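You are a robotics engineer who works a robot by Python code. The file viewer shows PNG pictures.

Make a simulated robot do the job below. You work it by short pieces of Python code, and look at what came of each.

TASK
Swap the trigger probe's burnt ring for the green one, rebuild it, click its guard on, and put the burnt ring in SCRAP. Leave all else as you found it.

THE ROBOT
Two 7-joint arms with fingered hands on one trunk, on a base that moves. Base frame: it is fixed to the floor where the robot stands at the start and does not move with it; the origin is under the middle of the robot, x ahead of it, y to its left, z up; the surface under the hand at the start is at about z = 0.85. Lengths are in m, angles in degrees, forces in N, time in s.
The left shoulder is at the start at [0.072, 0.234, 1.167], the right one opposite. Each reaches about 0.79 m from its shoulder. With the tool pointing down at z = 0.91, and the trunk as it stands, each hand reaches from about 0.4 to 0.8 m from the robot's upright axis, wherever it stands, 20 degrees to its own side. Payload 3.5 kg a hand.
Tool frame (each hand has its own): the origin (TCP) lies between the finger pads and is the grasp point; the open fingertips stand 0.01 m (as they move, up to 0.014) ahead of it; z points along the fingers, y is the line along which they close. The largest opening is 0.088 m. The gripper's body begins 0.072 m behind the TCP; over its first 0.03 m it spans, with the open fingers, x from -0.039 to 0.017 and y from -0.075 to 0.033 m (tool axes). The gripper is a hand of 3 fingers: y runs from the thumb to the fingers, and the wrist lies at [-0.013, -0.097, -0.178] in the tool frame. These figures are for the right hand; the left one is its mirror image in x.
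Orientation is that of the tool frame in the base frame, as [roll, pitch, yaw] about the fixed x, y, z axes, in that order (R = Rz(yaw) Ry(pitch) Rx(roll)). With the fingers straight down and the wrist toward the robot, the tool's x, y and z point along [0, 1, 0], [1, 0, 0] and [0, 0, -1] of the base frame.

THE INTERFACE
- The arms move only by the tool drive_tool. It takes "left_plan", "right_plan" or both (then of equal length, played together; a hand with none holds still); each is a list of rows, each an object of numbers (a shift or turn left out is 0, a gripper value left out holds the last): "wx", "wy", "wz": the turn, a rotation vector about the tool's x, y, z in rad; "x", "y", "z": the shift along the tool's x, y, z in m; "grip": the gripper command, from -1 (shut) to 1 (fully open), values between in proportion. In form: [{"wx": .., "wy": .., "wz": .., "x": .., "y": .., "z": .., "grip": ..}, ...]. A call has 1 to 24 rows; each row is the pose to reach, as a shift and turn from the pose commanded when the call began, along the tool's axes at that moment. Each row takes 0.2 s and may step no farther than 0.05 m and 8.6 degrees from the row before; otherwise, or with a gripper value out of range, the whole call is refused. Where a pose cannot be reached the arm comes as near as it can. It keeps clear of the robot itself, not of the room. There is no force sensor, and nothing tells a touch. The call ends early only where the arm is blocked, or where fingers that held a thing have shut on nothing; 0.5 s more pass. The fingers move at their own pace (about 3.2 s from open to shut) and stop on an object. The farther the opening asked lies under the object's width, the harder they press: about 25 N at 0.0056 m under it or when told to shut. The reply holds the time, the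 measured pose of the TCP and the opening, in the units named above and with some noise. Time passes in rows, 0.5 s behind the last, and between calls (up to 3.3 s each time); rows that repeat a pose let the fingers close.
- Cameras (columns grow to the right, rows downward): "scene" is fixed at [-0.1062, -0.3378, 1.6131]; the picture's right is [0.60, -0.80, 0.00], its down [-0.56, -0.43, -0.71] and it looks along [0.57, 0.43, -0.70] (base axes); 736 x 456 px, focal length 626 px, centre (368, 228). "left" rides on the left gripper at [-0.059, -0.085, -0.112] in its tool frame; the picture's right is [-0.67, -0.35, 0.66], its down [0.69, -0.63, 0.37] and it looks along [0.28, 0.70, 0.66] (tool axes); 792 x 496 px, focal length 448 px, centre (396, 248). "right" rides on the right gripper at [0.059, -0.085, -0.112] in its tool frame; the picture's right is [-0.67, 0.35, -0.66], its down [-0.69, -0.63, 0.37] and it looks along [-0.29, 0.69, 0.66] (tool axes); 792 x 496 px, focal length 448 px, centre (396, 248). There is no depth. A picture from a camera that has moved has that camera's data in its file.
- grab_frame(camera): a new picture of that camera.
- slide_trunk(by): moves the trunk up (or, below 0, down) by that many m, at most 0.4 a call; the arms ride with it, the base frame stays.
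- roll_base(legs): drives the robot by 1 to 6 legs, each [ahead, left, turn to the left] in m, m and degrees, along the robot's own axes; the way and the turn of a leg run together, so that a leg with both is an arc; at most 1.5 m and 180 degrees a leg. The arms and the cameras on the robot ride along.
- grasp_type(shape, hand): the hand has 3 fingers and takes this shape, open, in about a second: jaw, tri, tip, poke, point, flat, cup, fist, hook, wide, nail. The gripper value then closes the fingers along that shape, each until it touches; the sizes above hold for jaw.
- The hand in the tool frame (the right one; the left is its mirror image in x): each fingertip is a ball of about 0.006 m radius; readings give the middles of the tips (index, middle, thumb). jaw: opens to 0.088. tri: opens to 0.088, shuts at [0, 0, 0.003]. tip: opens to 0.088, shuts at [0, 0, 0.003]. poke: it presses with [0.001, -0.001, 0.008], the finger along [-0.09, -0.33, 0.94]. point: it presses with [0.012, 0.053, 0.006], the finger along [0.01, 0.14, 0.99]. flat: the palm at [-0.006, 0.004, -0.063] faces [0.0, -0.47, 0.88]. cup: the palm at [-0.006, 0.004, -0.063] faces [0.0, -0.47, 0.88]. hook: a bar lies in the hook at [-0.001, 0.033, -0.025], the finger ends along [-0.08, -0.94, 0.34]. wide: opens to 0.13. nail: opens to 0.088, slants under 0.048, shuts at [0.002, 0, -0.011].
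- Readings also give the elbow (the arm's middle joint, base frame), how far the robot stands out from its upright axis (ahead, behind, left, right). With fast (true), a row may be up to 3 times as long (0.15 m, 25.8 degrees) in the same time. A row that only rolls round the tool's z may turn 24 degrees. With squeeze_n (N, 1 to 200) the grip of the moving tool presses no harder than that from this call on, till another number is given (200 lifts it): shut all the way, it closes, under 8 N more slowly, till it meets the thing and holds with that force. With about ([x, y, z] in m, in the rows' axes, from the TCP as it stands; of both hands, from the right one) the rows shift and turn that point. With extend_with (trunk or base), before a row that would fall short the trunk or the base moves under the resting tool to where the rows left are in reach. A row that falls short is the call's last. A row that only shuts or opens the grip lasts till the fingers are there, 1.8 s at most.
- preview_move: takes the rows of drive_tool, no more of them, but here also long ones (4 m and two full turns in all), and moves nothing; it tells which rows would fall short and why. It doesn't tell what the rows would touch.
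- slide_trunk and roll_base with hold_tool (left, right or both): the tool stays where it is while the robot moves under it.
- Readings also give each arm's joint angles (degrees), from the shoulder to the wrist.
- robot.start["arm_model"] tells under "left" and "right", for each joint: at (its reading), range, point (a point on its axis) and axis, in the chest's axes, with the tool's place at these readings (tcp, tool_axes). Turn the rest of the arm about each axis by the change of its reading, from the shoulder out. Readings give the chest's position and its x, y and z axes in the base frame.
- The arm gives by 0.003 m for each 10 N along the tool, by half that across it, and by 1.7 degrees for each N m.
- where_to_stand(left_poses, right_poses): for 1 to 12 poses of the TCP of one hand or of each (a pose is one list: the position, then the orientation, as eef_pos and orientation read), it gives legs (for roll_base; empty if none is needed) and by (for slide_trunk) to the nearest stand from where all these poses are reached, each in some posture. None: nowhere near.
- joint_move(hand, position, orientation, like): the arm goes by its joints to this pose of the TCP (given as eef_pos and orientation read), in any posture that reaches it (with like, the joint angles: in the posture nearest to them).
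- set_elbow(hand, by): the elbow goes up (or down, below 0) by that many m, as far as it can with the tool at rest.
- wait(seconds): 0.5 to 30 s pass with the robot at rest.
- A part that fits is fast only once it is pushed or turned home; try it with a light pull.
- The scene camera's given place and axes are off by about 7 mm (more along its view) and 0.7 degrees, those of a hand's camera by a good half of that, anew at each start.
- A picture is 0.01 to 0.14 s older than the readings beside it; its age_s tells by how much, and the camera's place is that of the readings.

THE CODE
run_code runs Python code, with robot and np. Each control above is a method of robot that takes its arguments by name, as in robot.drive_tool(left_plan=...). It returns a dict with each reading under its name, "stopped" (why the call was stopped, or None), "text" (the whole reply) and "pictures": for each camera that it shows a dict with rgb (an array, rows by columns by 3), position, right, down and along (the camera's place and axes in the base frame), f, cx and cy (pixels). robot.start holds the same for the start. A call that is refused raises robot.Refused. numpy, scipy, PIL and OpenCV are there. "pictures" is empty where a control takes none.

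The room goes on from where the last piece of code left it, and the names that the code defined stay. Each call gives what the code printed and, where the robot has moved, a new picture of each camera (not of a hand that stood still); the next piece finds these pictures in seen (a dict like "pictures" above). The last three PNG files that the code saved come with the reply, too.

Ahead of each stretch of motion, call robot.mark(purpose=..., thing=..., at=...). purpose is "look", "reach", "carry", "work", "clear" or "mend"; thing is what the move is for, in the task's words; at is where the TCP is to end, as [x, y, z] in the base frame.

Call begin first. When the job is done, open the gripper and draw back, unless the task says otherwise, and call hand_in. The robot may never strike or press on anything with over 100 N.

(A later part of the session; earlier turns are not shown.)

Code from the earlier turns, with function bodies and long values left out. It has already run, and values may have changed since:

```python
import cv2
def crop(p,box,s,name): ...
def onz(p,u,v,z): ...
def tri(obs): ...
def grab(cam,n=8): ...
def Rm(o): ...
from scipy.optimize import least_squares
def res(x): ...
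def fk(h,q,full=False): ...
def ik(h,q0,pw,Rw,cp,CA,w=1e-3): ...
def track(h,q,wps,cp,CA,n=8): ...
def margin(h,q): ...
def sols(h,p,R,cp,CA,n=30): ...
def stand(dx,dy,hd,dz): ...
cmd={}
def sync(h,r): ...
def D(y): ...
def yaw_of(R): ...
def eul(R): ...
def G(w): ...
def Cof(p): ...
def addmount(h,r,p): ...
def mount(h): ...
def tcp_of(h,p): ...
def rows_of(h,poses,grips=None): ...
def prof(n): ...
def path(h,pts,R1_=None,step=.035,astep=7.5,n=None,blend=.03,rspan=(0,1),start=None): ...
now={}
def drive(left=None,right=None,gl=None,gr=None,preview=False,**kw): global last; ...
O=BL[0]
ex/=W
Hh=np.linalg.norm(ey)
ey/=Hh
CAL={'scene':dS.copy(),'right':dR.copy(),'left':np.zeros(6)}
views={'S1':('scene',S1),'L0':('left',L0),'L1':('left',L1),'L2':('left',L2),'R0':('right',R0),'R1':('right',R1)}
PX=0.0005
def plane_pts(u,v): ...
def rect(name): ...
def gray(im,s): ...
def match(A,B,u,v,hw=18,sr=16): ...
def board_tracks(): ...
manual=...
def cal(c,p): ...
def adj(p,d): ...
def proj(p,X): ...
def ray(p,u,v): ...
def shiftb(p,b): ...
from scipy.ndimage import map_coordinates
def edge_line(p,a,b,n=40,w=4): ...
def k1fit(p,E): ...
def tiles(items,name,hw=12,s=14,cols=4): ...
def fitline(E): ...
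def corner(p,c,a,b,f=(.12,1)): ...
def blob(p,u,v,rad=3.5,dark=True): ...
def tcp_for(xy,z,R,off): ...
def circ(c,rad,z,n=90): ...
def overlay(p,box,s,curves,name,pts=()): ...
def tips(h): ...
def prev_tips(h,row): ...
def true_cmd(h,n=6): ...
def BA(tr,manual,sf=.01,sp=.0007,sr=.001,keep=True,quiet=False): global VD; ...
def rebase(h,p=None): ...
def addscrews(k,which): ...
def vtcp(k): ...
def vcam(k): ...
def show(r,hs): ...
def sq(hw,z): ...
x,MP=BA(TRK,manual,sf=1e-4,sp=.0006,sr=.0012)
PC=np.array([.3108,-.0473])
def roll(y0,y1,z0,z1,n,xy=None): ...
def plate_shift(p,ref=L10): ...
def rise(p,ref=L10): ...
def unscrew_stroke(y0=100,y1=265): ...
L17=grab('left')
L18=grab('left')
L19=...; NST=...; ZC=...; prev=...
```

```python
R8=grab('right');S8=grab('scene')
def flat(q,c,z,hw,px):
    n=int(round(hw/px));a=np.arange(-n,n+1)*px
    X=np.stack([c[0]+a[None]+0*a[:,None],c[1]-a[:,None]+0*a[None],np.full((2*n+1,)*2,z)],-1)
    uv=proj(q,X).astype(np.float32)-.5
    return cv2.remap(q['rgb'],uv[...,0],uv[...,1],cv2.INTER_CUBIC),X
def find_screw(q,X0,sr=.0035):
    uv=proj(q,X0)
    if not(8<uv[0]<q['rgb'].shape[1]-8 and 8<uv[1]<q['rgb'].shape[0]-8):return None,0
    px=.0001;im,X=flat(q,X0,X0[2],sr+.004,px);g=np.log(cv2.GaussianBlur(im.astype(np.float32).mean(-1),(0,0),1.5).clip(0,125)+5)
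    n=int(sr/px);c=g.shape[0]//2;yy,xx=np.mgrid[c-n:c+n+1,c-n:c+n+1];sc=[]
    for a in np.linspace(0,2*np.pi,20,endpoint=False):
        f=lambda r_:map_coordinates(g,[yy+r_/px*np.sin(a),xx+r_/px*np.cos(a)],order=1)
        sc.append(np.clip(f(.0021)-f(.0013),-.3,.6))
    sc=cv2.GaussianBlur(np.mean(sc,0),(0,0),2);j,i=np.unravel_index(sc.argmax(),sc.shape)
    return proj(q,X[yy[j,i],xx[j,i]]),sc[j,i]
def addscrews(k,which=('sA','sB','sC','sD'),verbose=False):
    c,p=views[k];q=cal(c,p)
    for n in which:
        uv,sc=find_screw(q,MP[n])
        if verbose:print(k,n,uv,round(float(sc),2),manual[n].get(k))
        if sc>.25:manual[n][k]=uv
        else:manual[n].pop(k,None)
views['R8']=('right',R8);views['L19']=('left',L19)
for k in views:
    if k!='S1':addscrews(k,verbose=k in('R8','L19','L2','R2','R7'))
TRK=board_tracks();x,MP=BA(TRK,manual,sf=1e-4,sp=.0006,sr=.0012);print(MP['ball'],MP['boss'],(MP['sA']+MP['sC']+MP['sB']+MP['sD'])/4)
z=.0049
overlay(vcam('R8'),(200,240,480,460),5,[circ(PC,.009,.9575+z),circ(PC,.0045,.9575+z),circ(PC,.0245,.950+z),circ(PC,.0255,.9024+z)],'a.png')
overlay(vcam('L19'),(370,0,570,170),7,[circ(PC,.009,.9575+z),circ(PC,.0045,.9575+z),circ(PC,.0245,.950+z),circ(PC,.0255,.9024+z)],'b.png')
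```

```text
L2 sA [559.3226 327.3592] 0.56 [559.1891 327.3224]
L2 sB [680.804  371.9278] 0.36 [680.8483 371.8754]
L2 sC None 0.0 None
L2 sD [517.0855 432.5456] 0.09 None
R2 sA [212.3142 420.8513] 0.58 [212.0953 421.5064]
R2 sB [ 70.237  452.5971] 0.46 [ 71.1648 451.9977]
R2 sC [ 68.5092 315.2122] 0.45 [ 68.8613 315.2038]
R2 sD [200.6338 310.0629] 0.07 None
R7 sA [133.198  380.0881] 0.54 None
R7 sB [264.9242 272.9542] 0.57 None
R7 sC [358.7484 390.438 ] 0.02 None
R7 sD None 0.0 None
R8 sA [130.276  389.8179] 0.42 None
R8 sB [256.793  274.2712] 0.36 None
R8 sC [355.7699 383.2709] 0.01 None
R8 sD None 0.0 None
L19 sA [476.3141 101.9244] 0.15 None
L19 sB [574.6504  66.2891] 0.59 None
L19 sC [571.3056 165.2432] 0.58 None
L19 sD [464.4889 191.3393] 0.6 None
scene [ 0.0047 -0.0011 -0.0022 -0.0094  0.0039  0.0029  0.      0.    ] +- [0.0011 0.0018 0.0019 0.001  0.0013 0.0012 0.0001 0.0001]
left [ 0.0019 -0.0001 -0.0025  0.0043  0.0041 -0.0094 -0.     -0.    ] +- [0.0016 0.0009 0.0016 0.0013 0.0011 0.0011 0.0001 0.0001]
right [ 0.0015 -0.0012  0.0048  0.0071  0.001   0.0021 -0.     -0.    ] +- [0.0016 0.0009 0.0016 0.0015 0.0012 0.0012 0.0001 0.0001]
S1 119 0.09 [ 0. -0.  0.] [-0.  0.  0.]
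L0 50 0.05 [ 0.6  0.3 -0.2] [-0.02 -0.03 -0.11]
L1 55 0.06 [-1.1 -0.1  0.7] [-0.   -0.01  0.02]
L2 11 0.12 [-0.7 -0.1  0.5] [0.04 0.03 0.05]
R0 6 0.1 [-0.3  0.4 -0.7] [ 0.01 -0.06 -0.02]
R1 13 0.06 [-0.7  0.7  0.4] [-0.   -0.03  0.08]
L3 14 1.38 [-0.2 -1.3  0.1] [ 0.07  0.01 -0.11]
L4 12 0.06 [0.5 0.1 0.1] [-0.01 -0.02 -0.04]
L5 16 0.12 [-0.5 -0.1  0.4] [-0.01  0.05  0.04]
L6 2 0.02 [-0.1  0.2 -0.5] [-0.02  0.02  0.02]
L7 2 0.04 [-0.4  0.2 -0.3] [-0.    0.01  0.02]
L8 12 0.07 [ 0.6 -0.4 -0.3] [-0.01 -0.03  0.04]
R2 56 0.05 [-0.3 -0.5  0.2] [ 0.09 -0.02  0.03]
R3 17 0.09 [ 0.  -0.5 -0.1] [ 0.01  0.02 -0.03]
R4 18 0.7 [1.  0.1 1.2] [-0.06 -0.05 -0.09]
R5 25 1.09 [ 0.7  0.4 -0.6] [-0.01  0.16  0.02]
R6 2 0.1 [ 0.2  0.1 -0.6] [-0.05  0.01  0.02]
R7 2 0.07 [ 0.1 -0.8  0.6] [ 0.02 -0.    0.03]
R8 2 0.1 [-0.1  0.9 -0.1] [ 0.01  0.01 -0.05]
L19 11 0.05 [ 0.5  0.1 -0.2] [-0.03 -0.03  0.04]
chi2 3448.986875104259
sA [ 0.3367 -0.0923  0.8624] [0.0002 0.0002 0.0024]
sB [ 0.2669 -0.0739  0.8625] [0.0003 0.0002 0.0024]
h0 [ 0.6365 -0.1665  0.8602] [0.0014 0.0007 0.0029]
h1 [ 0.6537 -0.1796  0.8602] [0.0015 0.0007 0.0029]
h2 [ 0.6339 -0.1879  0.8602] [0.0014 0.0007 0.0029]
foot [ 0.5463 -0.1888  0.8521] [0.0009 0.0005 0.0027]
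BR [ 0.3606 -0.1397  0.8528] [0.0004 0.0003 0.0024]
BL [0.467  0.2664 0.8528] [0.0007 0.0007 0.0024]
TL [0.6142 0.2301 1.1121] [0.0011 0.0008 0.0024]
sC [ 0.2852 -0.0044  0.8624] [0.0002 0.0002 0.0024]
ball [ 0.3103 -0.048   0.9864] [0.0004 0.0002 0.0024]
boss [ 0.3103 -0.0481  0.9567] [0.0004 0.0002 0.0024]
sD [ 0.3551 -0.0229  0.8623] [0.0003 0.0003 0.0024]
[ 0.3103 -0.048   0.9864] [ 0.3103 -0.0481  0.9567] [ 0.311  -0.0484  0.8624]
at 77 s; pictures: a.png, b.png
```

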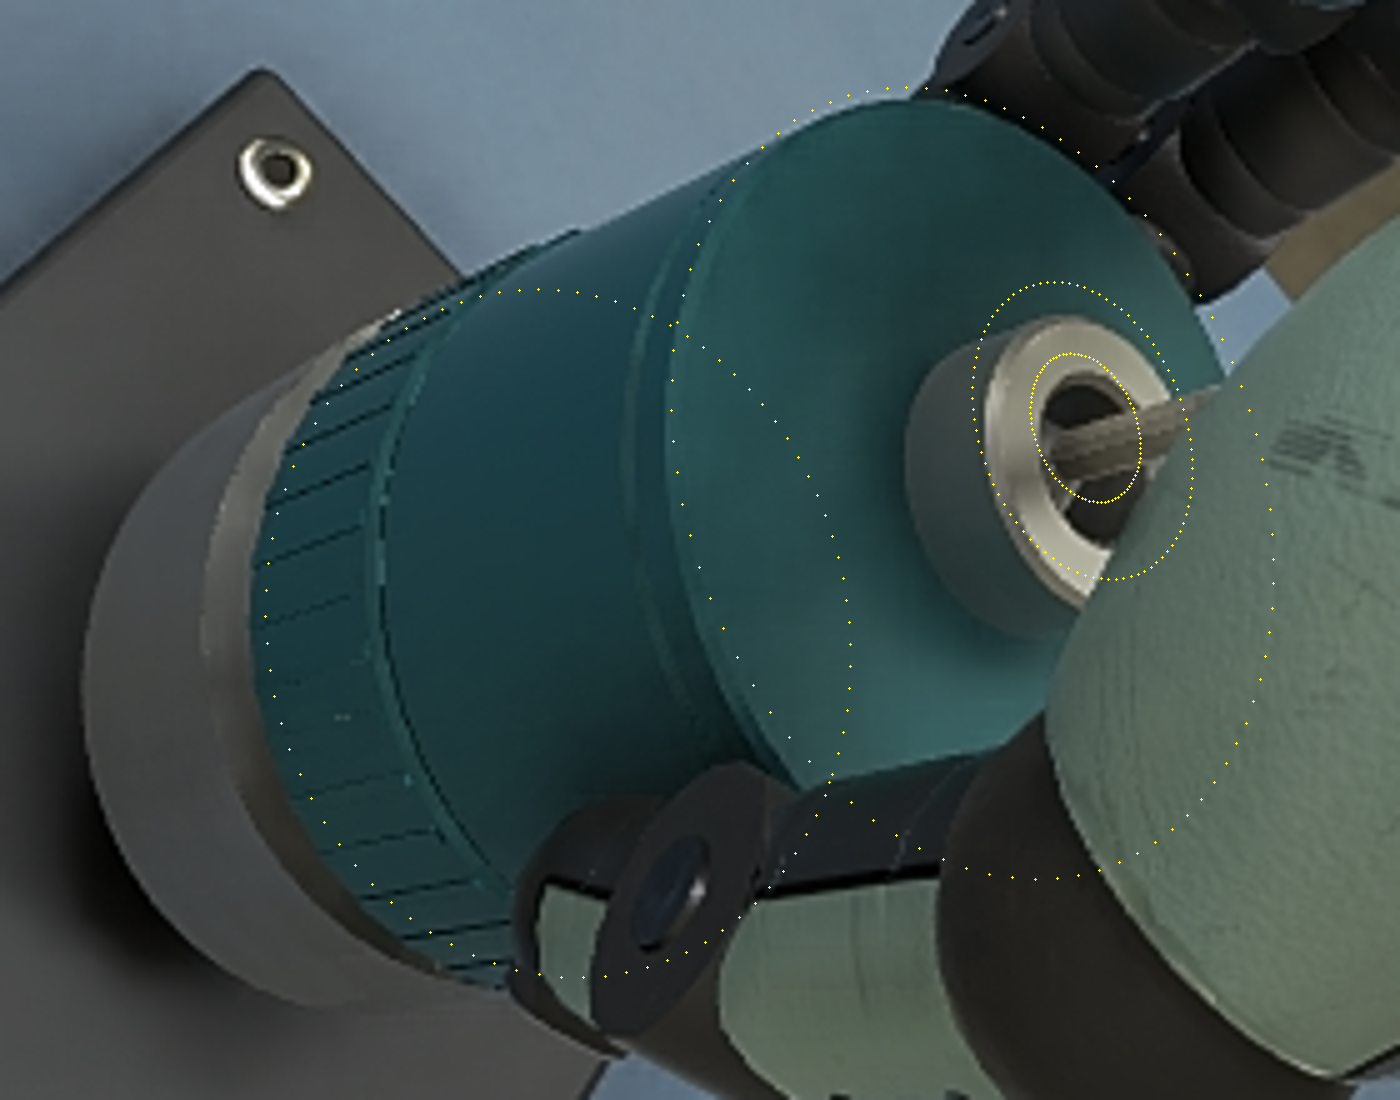

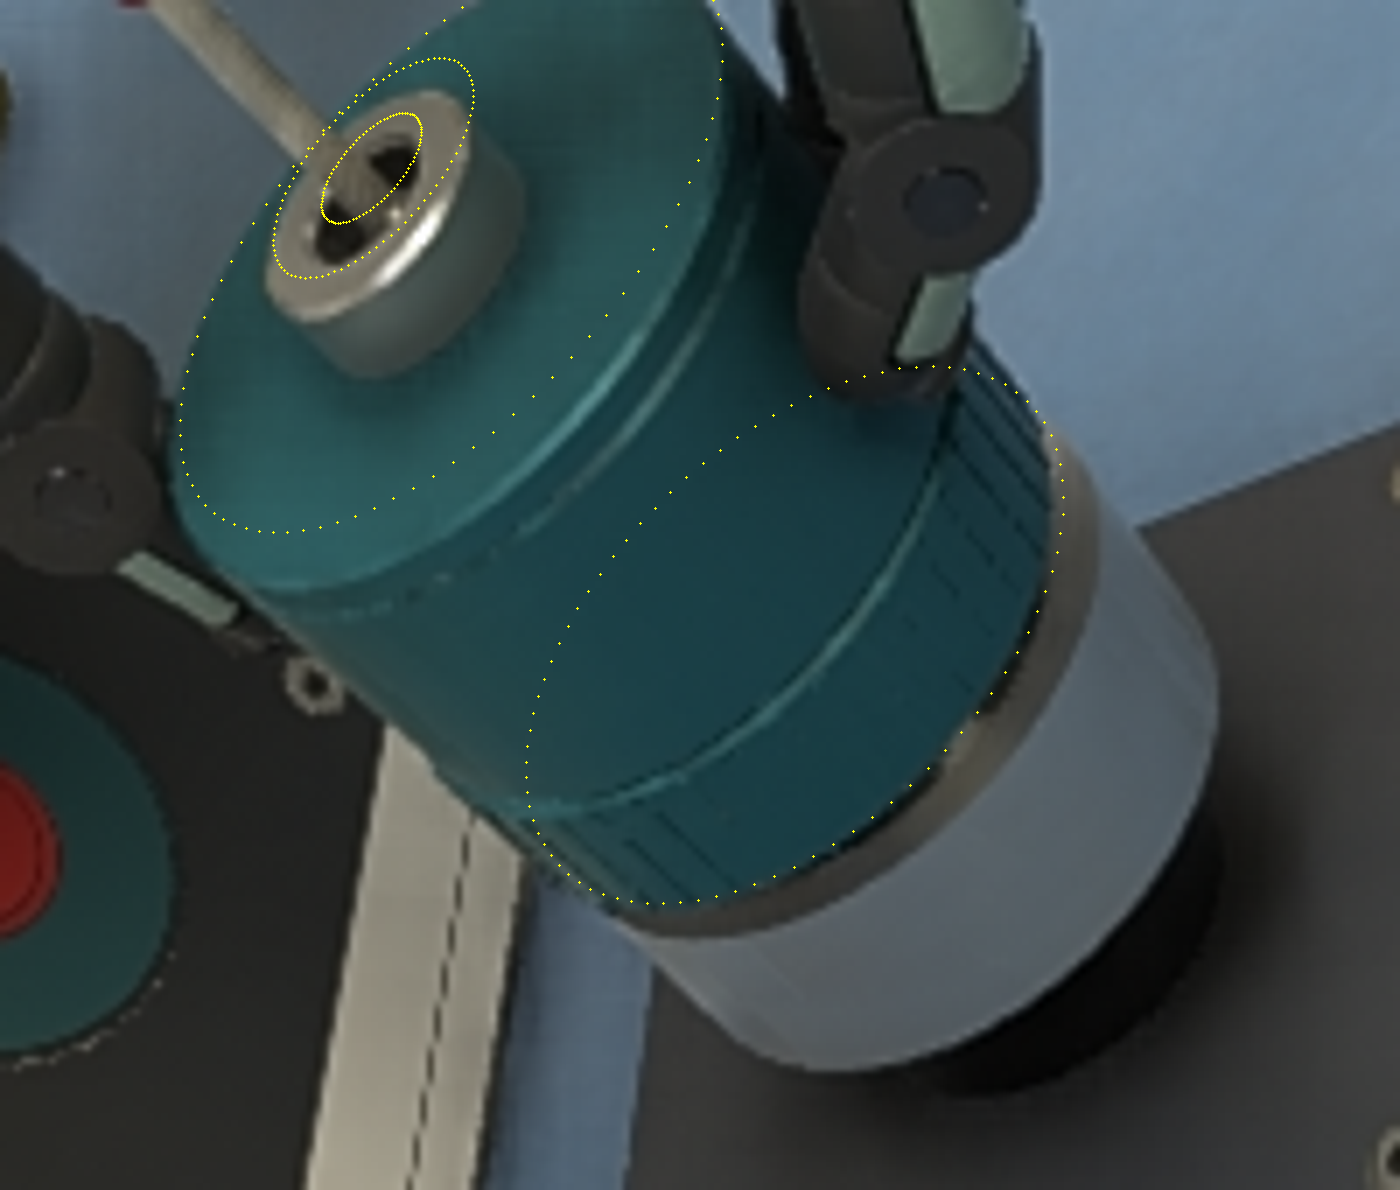

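```python
def prune(th=1.2):
    for n,t in manual.items():
        for k in list(t):
            e=np.linalg.norm(proj(vcam(k),MP[n])-t[k])
            if e>th and len(t)>2:print('drop',n,k,round(e,1));del t[k]
prune()
x,MP=BA(TRK,manual,sf=1e-4,sp=.0006,sr=.0012,quiet=True);print(MP['ball'],MP['boss'],(MP['sA']+MP['sC']+MP['sB']+MP['sD'])/4)
def axes_of(n):
    n=np.array(n,float);n/=np.linalg.norm(n);a=np.array([1.,0,0])-n*n[0];a/=np.linalg.norm(a);return a,np.cross(n,a),n
def cpts(c,n,r_,az):
    a,b,n=axes_of(n);return c+r_*(np.outer(np.cos(az),a)+np.outer(np.sin(az),b))
def fit_circles(Q,model,x0,sig,ws=(4,3,2,1.5,1.5),na=90,gmin=2.5,masks=None):
    # model(x) -> list of (centre, normal, radius, mode); mode 'all','front','back'
    x=np.array(x0,float);x0=x.copy();sig=np.array(sig,float);ims=[cv2.GaussianBlur(q['rgb'].astype(np.float32),(0,0),.6) for q in Q]
    for w in ws:
        D_=[]
        for qi,q in enumerate(Q):
            for ci,(c,n,r_,mode) in enumerate(model(x)):
                az=np.linspace(0,2*np.pi,na if r_>.004 else 24,endpoint=False);v=q['position']-c;f=np.cos(az-np.arctan2(v[1],v[0]))
                az=az[f>.25] if mode=='front' else az[f<-.15] if mode=='back' else az
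                uv=proj(q,cpts(c,n,r_,az));t=proj(q,cpts(c,n,r_,az+1e-3))-uv;t/=np.linalg.norm(t,axis=1)[:,None];nn=np.stack([-t[:,1],t[:,0]],1)
                ok=(uv[:,0]>w+1)&(uv[:,1]>w+1)&(uv[:,0]<q['rgb'].shape[1]-w-1)&(uv[:,1]<q['rgb'].shape[0]-w-1)
                if masks and masks[qi] is not None:ok&=~masks[qi][uv[:,1].astype(int).clip(0,q['rgb'].shape[0]-1),uv[:,0].astype(int).clip(0,q['rgb'].shape[1]-1)]
                if not ok.any():continue
                az,uv,nn=az[ok],uv[ok],nn[ok];ss=np.arange(-w,w+.01,.1)
                def smp(o):
                    P_=uv[:,None]+(ss[None,:,None]+o)*nn[:,None]-.5
                    return np.stack([map_coordinates(ims[qi][...,k],[P_[...,1],P_[...,0]],order=1) for k in range(3)],-1)
                g=np.linalg.norm(smp(.6)-smp(-.6),axis=-1);j=g.argmax(1);ok=(j>0)&(j<len(ss)-1)&(g.max(1)>gmin)
                if ok.any():D_.append((qi,ci,az[ok],(uv+ss[j][:,None]*nn)[ok],nn[ok]))
        def res(x):
            m=model(x)
            return np.concatenate([((proj(Q[qi],cpts(*m[ci][:3],az))-e)*nn).sum(1)/.3 for qi,ci,az,e,nn in D_]+[(x-x0)/sig])
        s=least_squares(res,x,loss='cauchy',f_scale=max(1,w/1.5),x_scale=sig);x=s.x
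    return x,float(np.median(abs(s.fun))*.3),len(s.fun)
def curves(m): return [cpts(c,n,r_,np.linspace(0,2*np.pi,90 if r_>.004 else 30)) for c,n,r_,_ in m]
Z=np.array([0,0,1.])
modes=['all','all','all','front','front','front','front']
def m_seated(x): return [(np.r_[x[:2],x[2+2*i]],Z,x[3+2*i],md) for i,md in enumerate(modes)]
Q=[vcam(k) for k in('L5','L8','R2','R3')]
xs,e,n=fit_circles(Q,m_seated,[.3108,-.0483,.9567,.0047,.9567,.0085,.9495,.0243,.9495,.0088,.916,.0255,.9015,.0257,.8805,.0255],[.002]*16);print(xs,e,n)
overlay(Q[1],(370,0,570,170),6,curves(m_seated(xs)),'a.png');overlay(Q[3],(210,240,470,460),5,curves(m_seated(xs)),'b.png')
```

```text
drop sA R4 4.2
drop sA R5 3.2
drop sD L3 7.3
scene [ 0.0054 -0.0012 -0.0022 -0.0095  0.0032  0.0035  0.      0.    ] +- [0.0011 0.0018 0.0019 0.001  0.0013 0.0012 0.0001 0.0001]
left [ 0.0019 -0.0003 -0.0023  0.0036  0.0043 -0.0095 -0.     -0.    ] +- [0.0016 0.0009 0.0016 0.0013 0.0012 0.0011 0.0001 0.0001]
right [ 0.0015 -0.001   0.0051  0.0078  0.0008  0.0028 -0.     -0.    ] +- [0.0016 0.0009 0.0016 0.0015 0.0012 0.0012 0.0001 0.0001]
chi2 1398.3648162410352
[ 0.3104 -0.0481  0.9865] [ 0.3103 -0.0481  0.9567] [ 0.3109 -0.0483  0.8626]
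[ 0.3109 -0.0481  0.9557  0.005   0.9555  0.009   0.9483  0.025   0.9485
  0.0089  0.9187  0.0266  0.9013  0.0259  0.8803  0.026 ] 0.3002912785542431 1496
at 77 s; pictures: a.png, b.png
```

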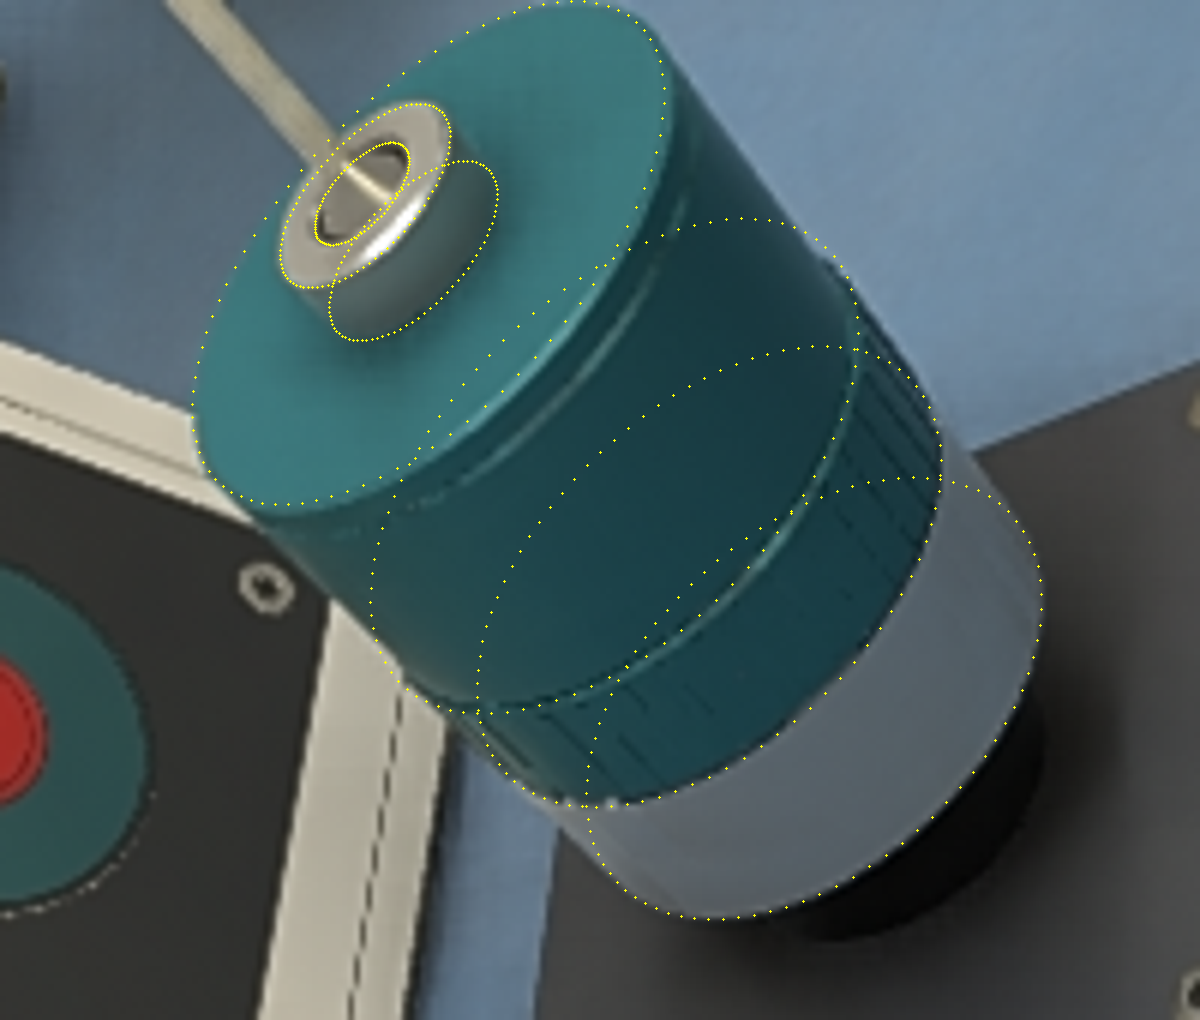

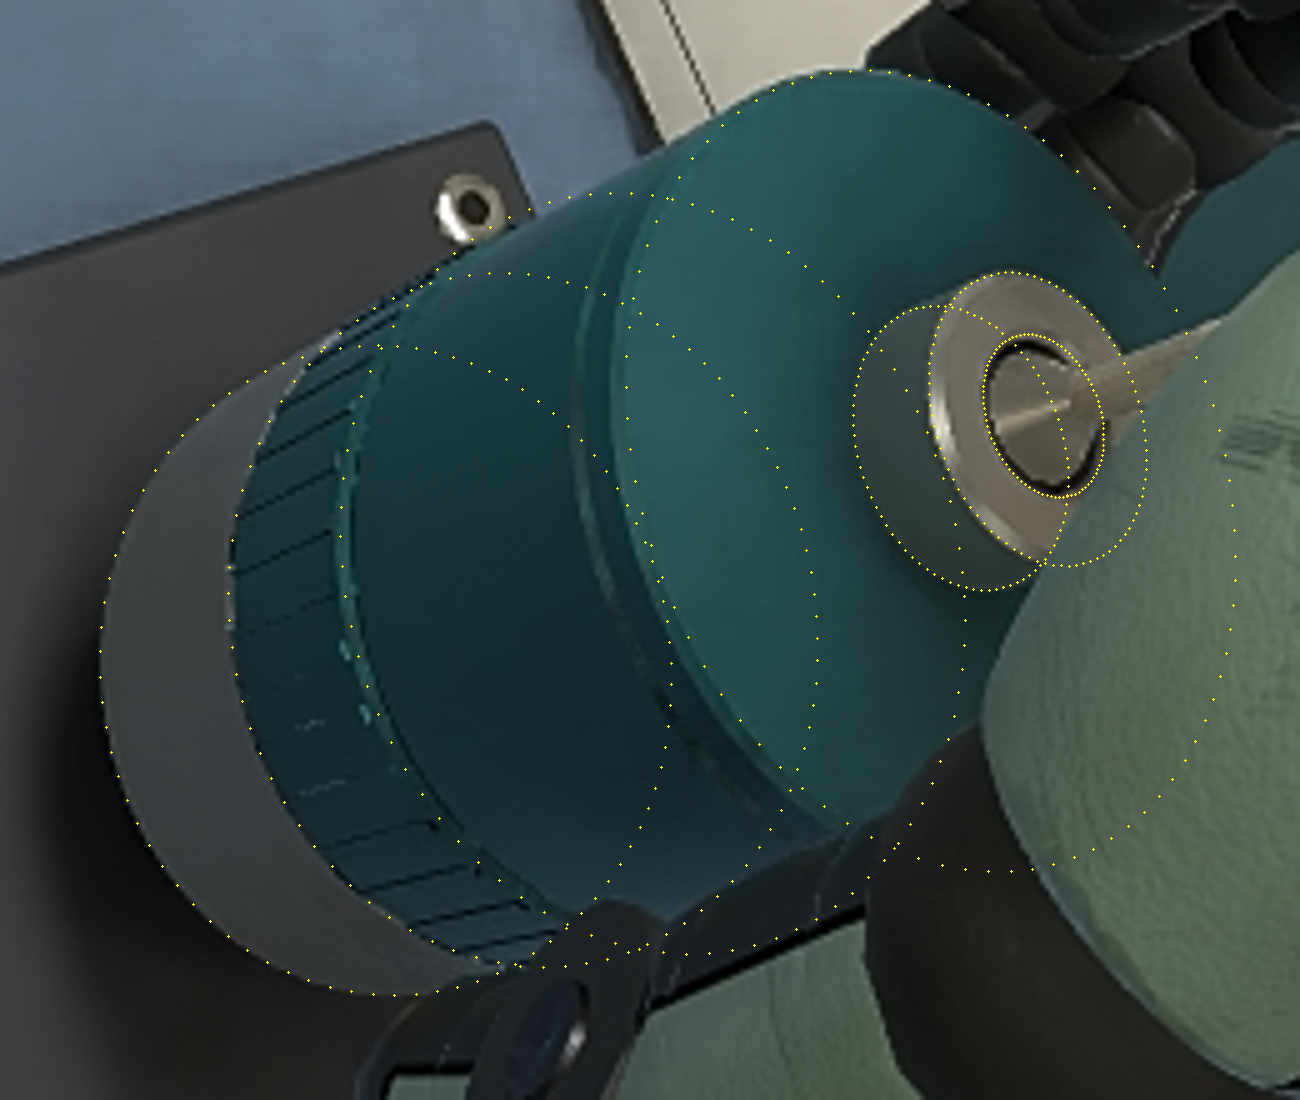

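```python
def prune_tr(tr,th=.8):
    o=[]
    for t in tr:
        t=dict(t)
        while len(t)>=2:
            ks=list(t);X,_=tri([(vcam(k) if k in VD else cal(*views[k]),*t[k]) for k in ks]);e=[np.linalg.norm(proj(vcam(k),X)-t[k]) for k in ks]
            if max(e)<th:o.append(t);break
            if len(t)==2:break
            best=None
            for k in ks:
                kk=[a for a in ks if a!=k];X,_=tri([(vcam(a),*t[a]) for a in kk]);ee=max(np.linalg.norm(proj(vcam(a),X)-t[a]) for a in kk)
                if best is None or ee<best[0]:best=(ee,k)
            del t[best[1]]
    return o
print(sum(map(len,TRK)));TRK=prune_tr(TRK);print(sum(map(len,TRK)))
x,MP=BA(TRK,manual,sf=1e-4,sp=.0006,sr=.0012,quiet=True);print((MP['sA']+MP['sC']+MP['sB']+MP['sD'])/4)
Q=[vcam(k) for k in('L5','L8','R2','R3')]
xs,e,n=fit_circles(Q,m_seated,xs,[.002]*16);print(xs,e,n)
PCV=xs[:2].copy();ZSH=xs[12]
CAPM=[(xs[2+2*i]-ZSH,xs[3+2*i],modes[i]) for i in range(6)]
def m_cap(x):
    n=np.array([x[3],x[4],1]);n/=np.linalg.norm(n);return [(x[:3]+n*h,n,r_,md) for h,r_,md in CAPM]
Q=[vcam('L19'),vcam('R8')]
xc,e,n=fit_circles(Q,m_cap,[*(PCV+[.0008,0]),ZSH+.0045,.02,.04],[.003]*3+[.06]*2,ws=(6,4,3,2,1.5));print((xc[:3]-[*PCV,ZSH])*1e3,np.degrees(xc[3:]),e,n)
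overlay(Q[0],(370,0,570,170),5,curves(m_cap(xc)),'a.png');overlay(Q[1],(210,240,470,460),4,curves(m_cap(xc)),'b.png')
```

```text
384
383
scene [ 0.0053 -0.0013 -0.0022 -0.0096  0.0033  0.0034  0.      0.    ] +- [0.0011 0.0018 0.0019 0.001  0.0013 0.0012 0.0001 0.0001]
left [ 0.0019 -0.0003 -0.0023  0.0037  0.0044 -0.0095 -0.     -0.    ] +- [0.0016 0.0009 0.0016 0.0013 0.0012 0.0011 0.0001 0.0001]
right [ 0.0015 -0.001   0.0051  0.0077  0.0008  0.0028 -0.     -0.    ] +- [0.0016 0.0009 0.0016 0.0015 0.0012 0.0012 0.0001 0.0001]
chi2 185.03488507930734
[ 0.3109 -0.0483  0.8626]
[ 0.3109 -0.0481  0.9557  0.005   0.9554  0.009   0.9482  0.025   0.9485
  0.0089  0.9186  0.0266  0.9013  0.0259  0.8803  0.026 ] 0.3005021608462945 1500
[ 0.5529 -0.2408  6.0516] [0.5609 3.0737] 0.3798113068627474 594
at 77 s; pictures: a.png, b.png
```

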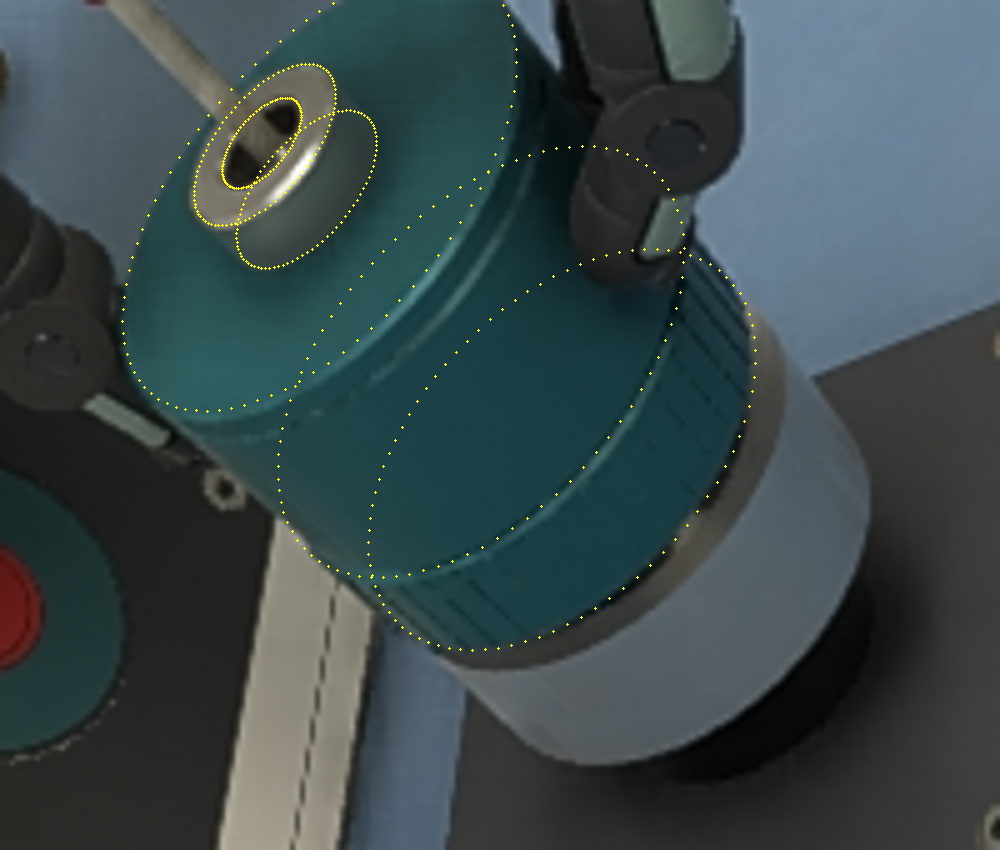

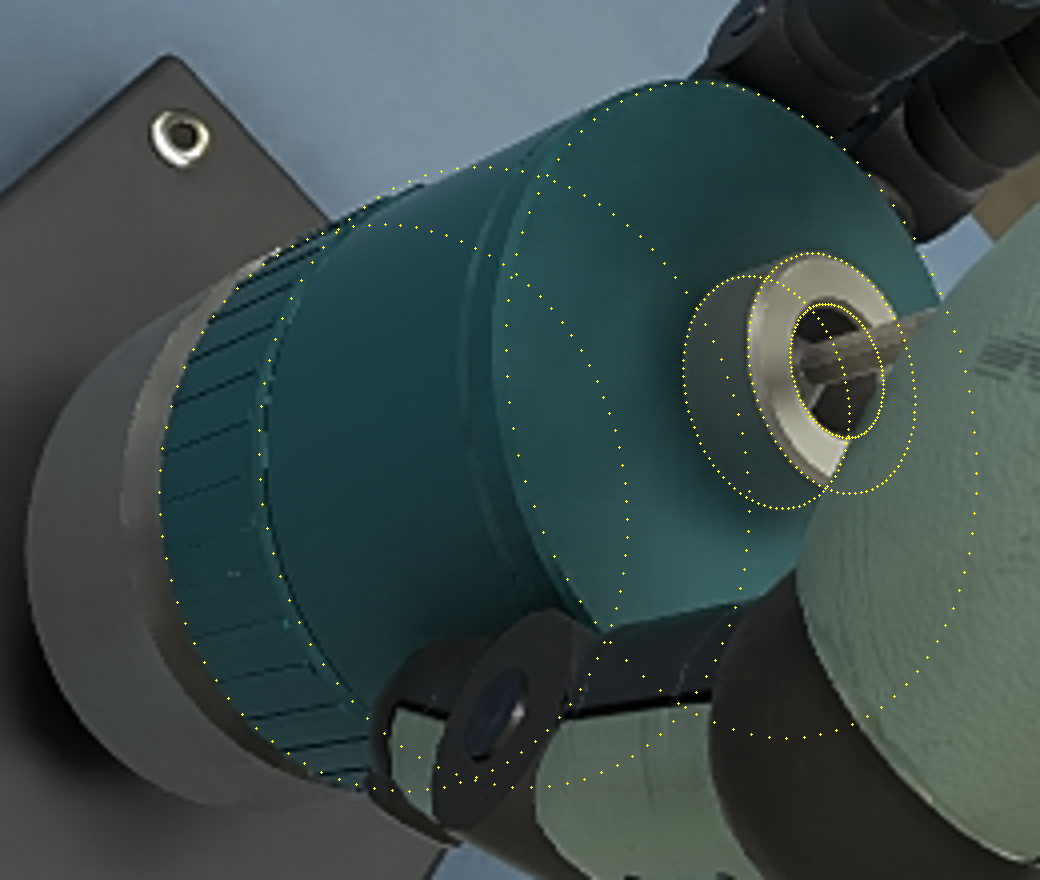

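```python
BX=None
def locate(c,p,use_board=True):
    # refine one picture's camera pose on the fixed plate screws and board print
    q=cal(c,p);X=[];U=[]
    for n in('sA','sB','sC','sD'):
        uv,sc=find_screw(q,MP[n])
        if sc>.3:X.append(MP[n]);U.append(uv)
    if use_board:
        views['_']=(c,p);RC_=rect('_');del views['_'];Gf_=gray(RC_,1.3)
        for (k,u,v,Xb) in BX:
            if RC_[v-18:v+19,u-18:u+19].sum(-1).min()==0:continue
            m=match(GREF[k],Gf_,u,v,sr=10)
            if m and m[2]>.95:X.append(Xb);U.append(proj(q,plane_pts(np.array(m[0]),np.array(m[1]))))
    if not X:return q
    X=np.array(X);U=np.array(U)
    f=lambda d:np.r_[((proj(adj(p,CAL[c]+np.r_[d,0,0]),X)-U)/.2).ravel(),d/([.0006]*3+[.0012]*3)]
    s=least_squares(f,np.zeros(6),x_scale=1e-3,loss='soft_l1',f_scale=3);s=least_squares(f,s.x,x_scale=1e-3,loss='cauchy',f_scale=3)
    q=adj(p,CAL[c]+np.r_[s.x,0,0]);q['d']=s.x;q['n']=len(X);q['tcp']=tcp_of(c,adj(p,np.r_[s.x,0,0]));return q
def make_refs():
    global BX,GREF
    Xs=np.array([tri([(vcam(k),*uv) for k,uv in t.items()])[0] for t in TRK]);c0=Xs.mean(0);nb=np.linalg.svd(Xs-c0)[2][-1];n0=np.cross(ex,ey)
    GREF={k:gray(rect(k),1.3) for k in views if k!='S1'};BX=[]
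    for t,X in zip(TRK,Xs):
        ks=[k for k in t if k!='S1'];k=min(ks,key=lambda k:np.linalg.norm(views[k][1]['position']-X)**2/abs((views[k][1]['position']-X)@nb))
        q=cal(*views[k]);o,d=ray(q,*t[k]);Y=o+d*((O-o)@n0)/(d@n0);u=int(round(((Y-O)@ex+.01)/PX));v=int(round((Hh+.01-(Y-O)@ey)/PX))
        o,d=ray(vcam(k),*proj(q,plane_pts(np.array(u),np.array(v))));BX.append((k,u,v,o+d*((c0-o)@nb)/(d@nb)))
make_refs()
def look(c,n=6):
    p=grab(c,n);q=cal(c,p) if c=='scene' else locate(c,p);q['raw']=p;return q
p0=cmd['right'][0].copy();Rc=cmd['right'][1];d=np.array([-.0006,-.0017,0])
robot.mark(purpose='carry',thing='cap',at=[.33,-.24,.886])
r=drive(right=[(p0+d*a+[0,0,z],Rc) for a,z in[(.7,.001),(1,.004),(1,.010),(1,.016)]])
Q=[look('left'),look('right')];print([q.get('n') for q in Q])
xc,e,n=fit_circles(Q,m_cap,[*PCV,ZSH+.022,.0,.03],[.003]*3+[.06]*2,ws=(8,6,4,3,2,1.5));print((xc[:3]-[*PCV,ZSH])*1e3,np.degrees(xc[3:]),e,n)
overlay(Q[0],(350,0,570,170),5,curves(m_cap(xc)),'a.png');overlay(Q[1],(170,240,470,480),4,curves(m_cap(xc)),'b.png')
```

```text
t 78.7 stopped: None
  right [ 0.3105 -0.0475  0.959 ] [180.0, 0.1, -97.9] w 0.0384 err mm [ 0.3  1.5 -1.4] deg [ 0.1  -0.01  0.1 ] 
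    q [92.5, 43.8, -79.7, 94.4, 159.8, -99.1, -62.5] tips [[0.0033, 0.026, 0.003], [-0.0099, 0.0263, 0.0041], [0.0007, -0.0302, 0.0025]] [80.0, -10.0]
[12, 2]
[ 0.854  0.846 22.192] [0.0005 1.3174] 0.4031919304189219 509
at 79 s; pictures: scene, right, a.png, b.png
```

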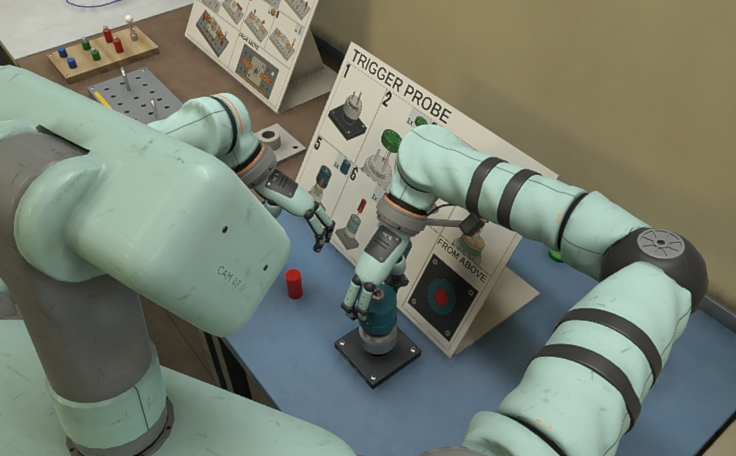

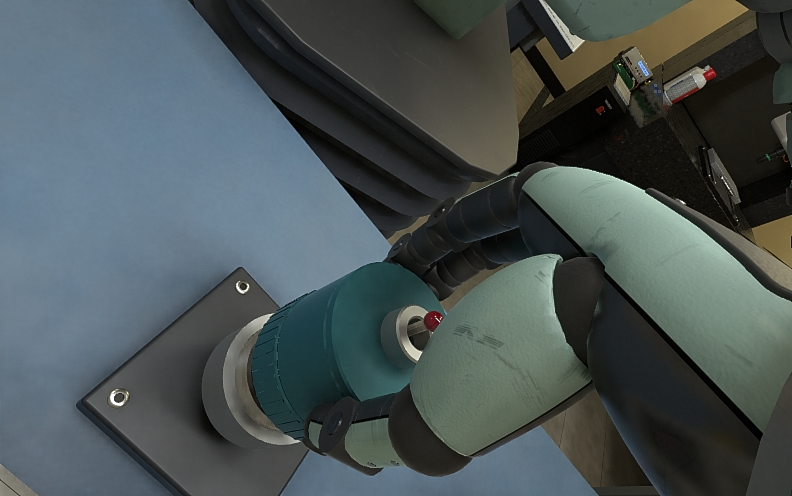

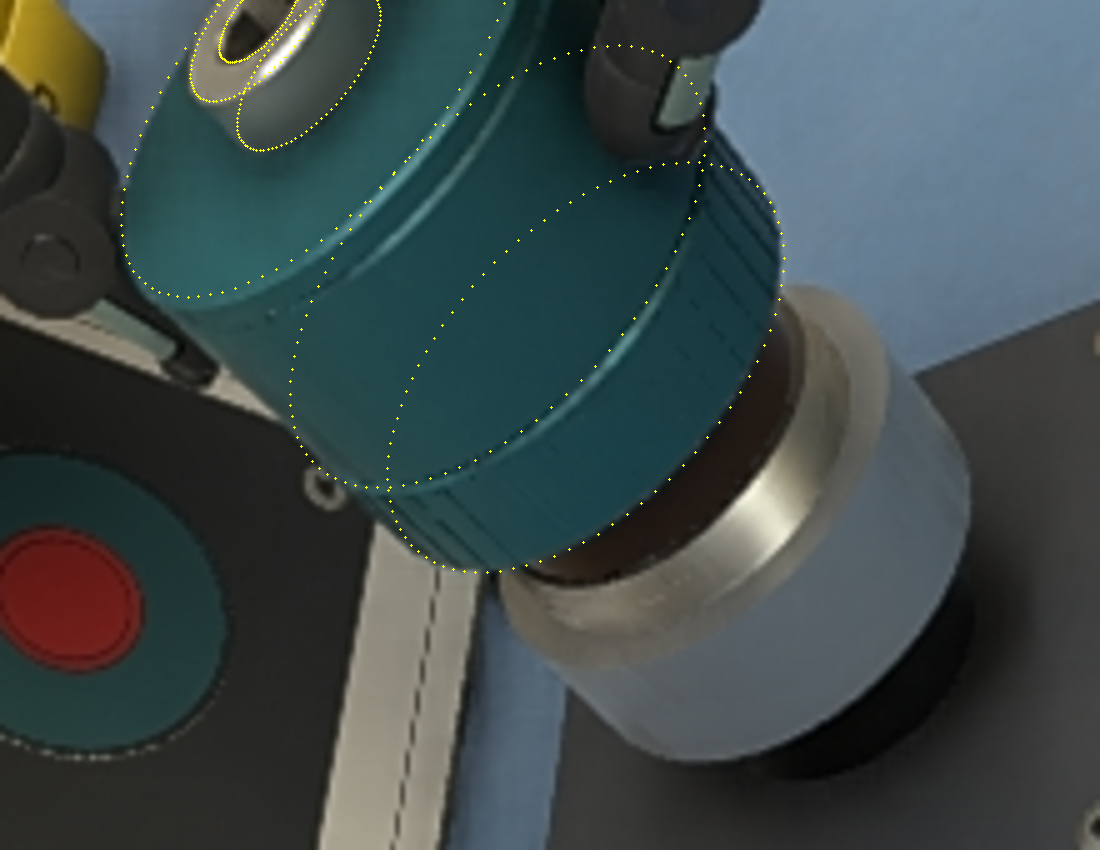

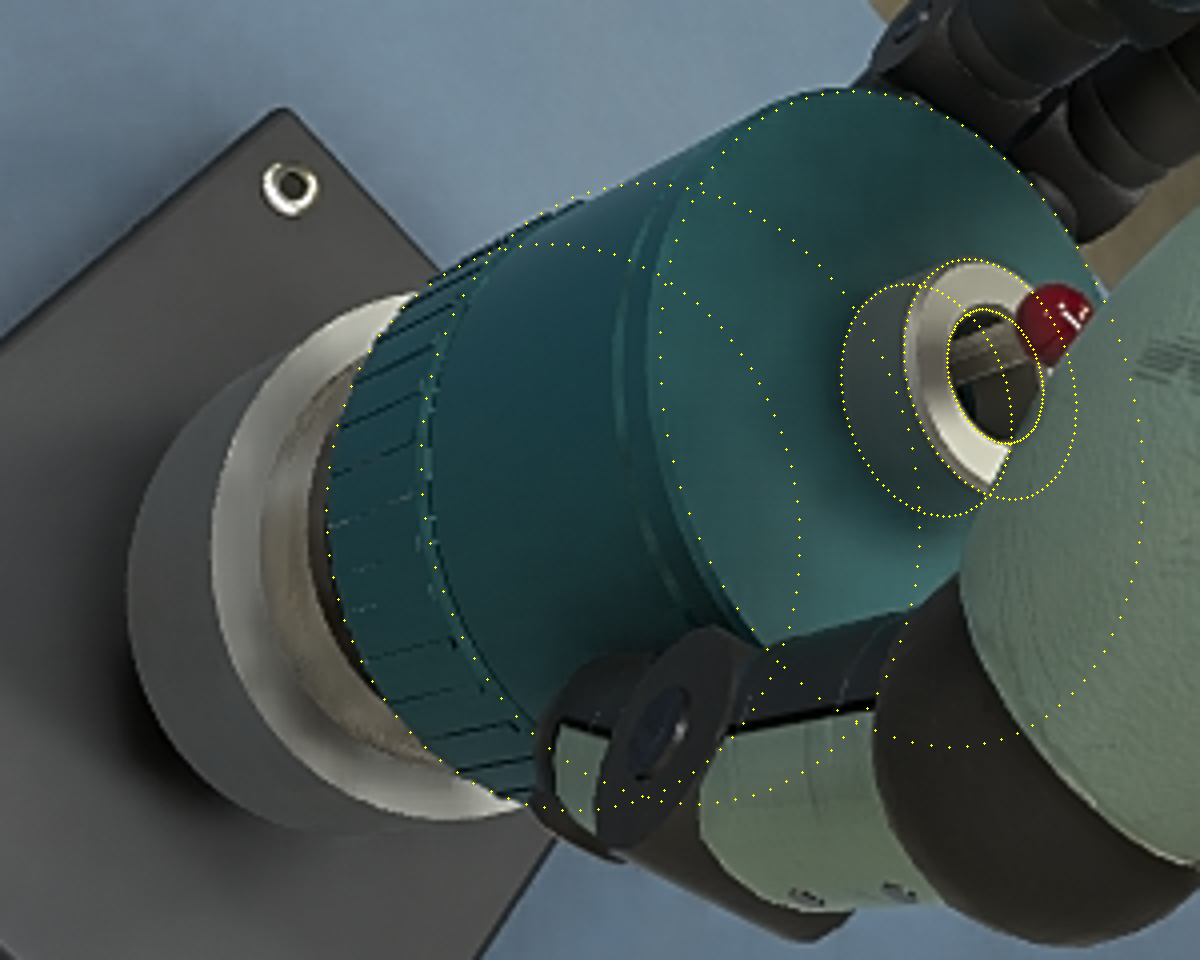

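```python
def m_g(x): return [(np.r_[x[:2],x[2]],Z,x[3],'front'),(np.r_[x[:2],x[4]],Z,x[5],'all'),(np.r_[x[:2],x[6]],Z,x[7],'front')]
g0=tri([(vcam('L8'),527,385),(vcam('R2'),78,95)])[0];print(g0)
Qg=[vcam(k) for k in('L7','L8','R2','R5')]
xg,e,n=fit_circles(Qg,m_g,[g0[0],g0[1],.847,.012,g0[2],.0095,g0[2]-.002,.0115],[.003]*8,ws=(5,3,2,1.5));print(xg,e,n)
overlay(Qg[1],(490,340,610,440),6,curves(m_g(xg)),'a.png')
p0=cmd['right'][0].copy();d=np.array([-.0009,-.0017,0])
pl=[(p0+d*a+[0,0,z],D(y)) for a,z,y in[(.8,.002,262),(1,.007,262),(1,.014,262),(1,.023,261),(1,.034,259),(1,.048,256),(1,.063,252),(1,.076,248),(1,.082,246)]]
r=drive(right=pl)
Q=[look('left'),look('right'),look('scene')];crop(Q[0],(340,0,620,220),4,'b.png');crop(Q[2],(320,210,440,390),6,'c.png')
```

```text
[0.3192 0.117  0.8946]
[0.3198 0.117  0.8477 0.0119 0.8954 0.0101 0.8935 0.0122] 0.28631418853180396 563
t 81.0 stopped: None
  right [ 0.3089 -0.0495  1.0413] [-179.7, 0.0, -114.3] w 0.0373 err mm [-0.4  1.2 -1.1] deg [-0.12 -0.27 -0.3 ] 
    q [97.9, 51.6, -74.3, 99.6, 163.4, -94.7, -47.1] tips [[0.0033, 0.026, 0.003], [-0.0101, 0.0261, 0.0031], [-0.0015, -0.0303, 0.0029]] [220.0, 0.0]
at 81 s; pictures: scene, right, a.png, b.png, c.png
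```

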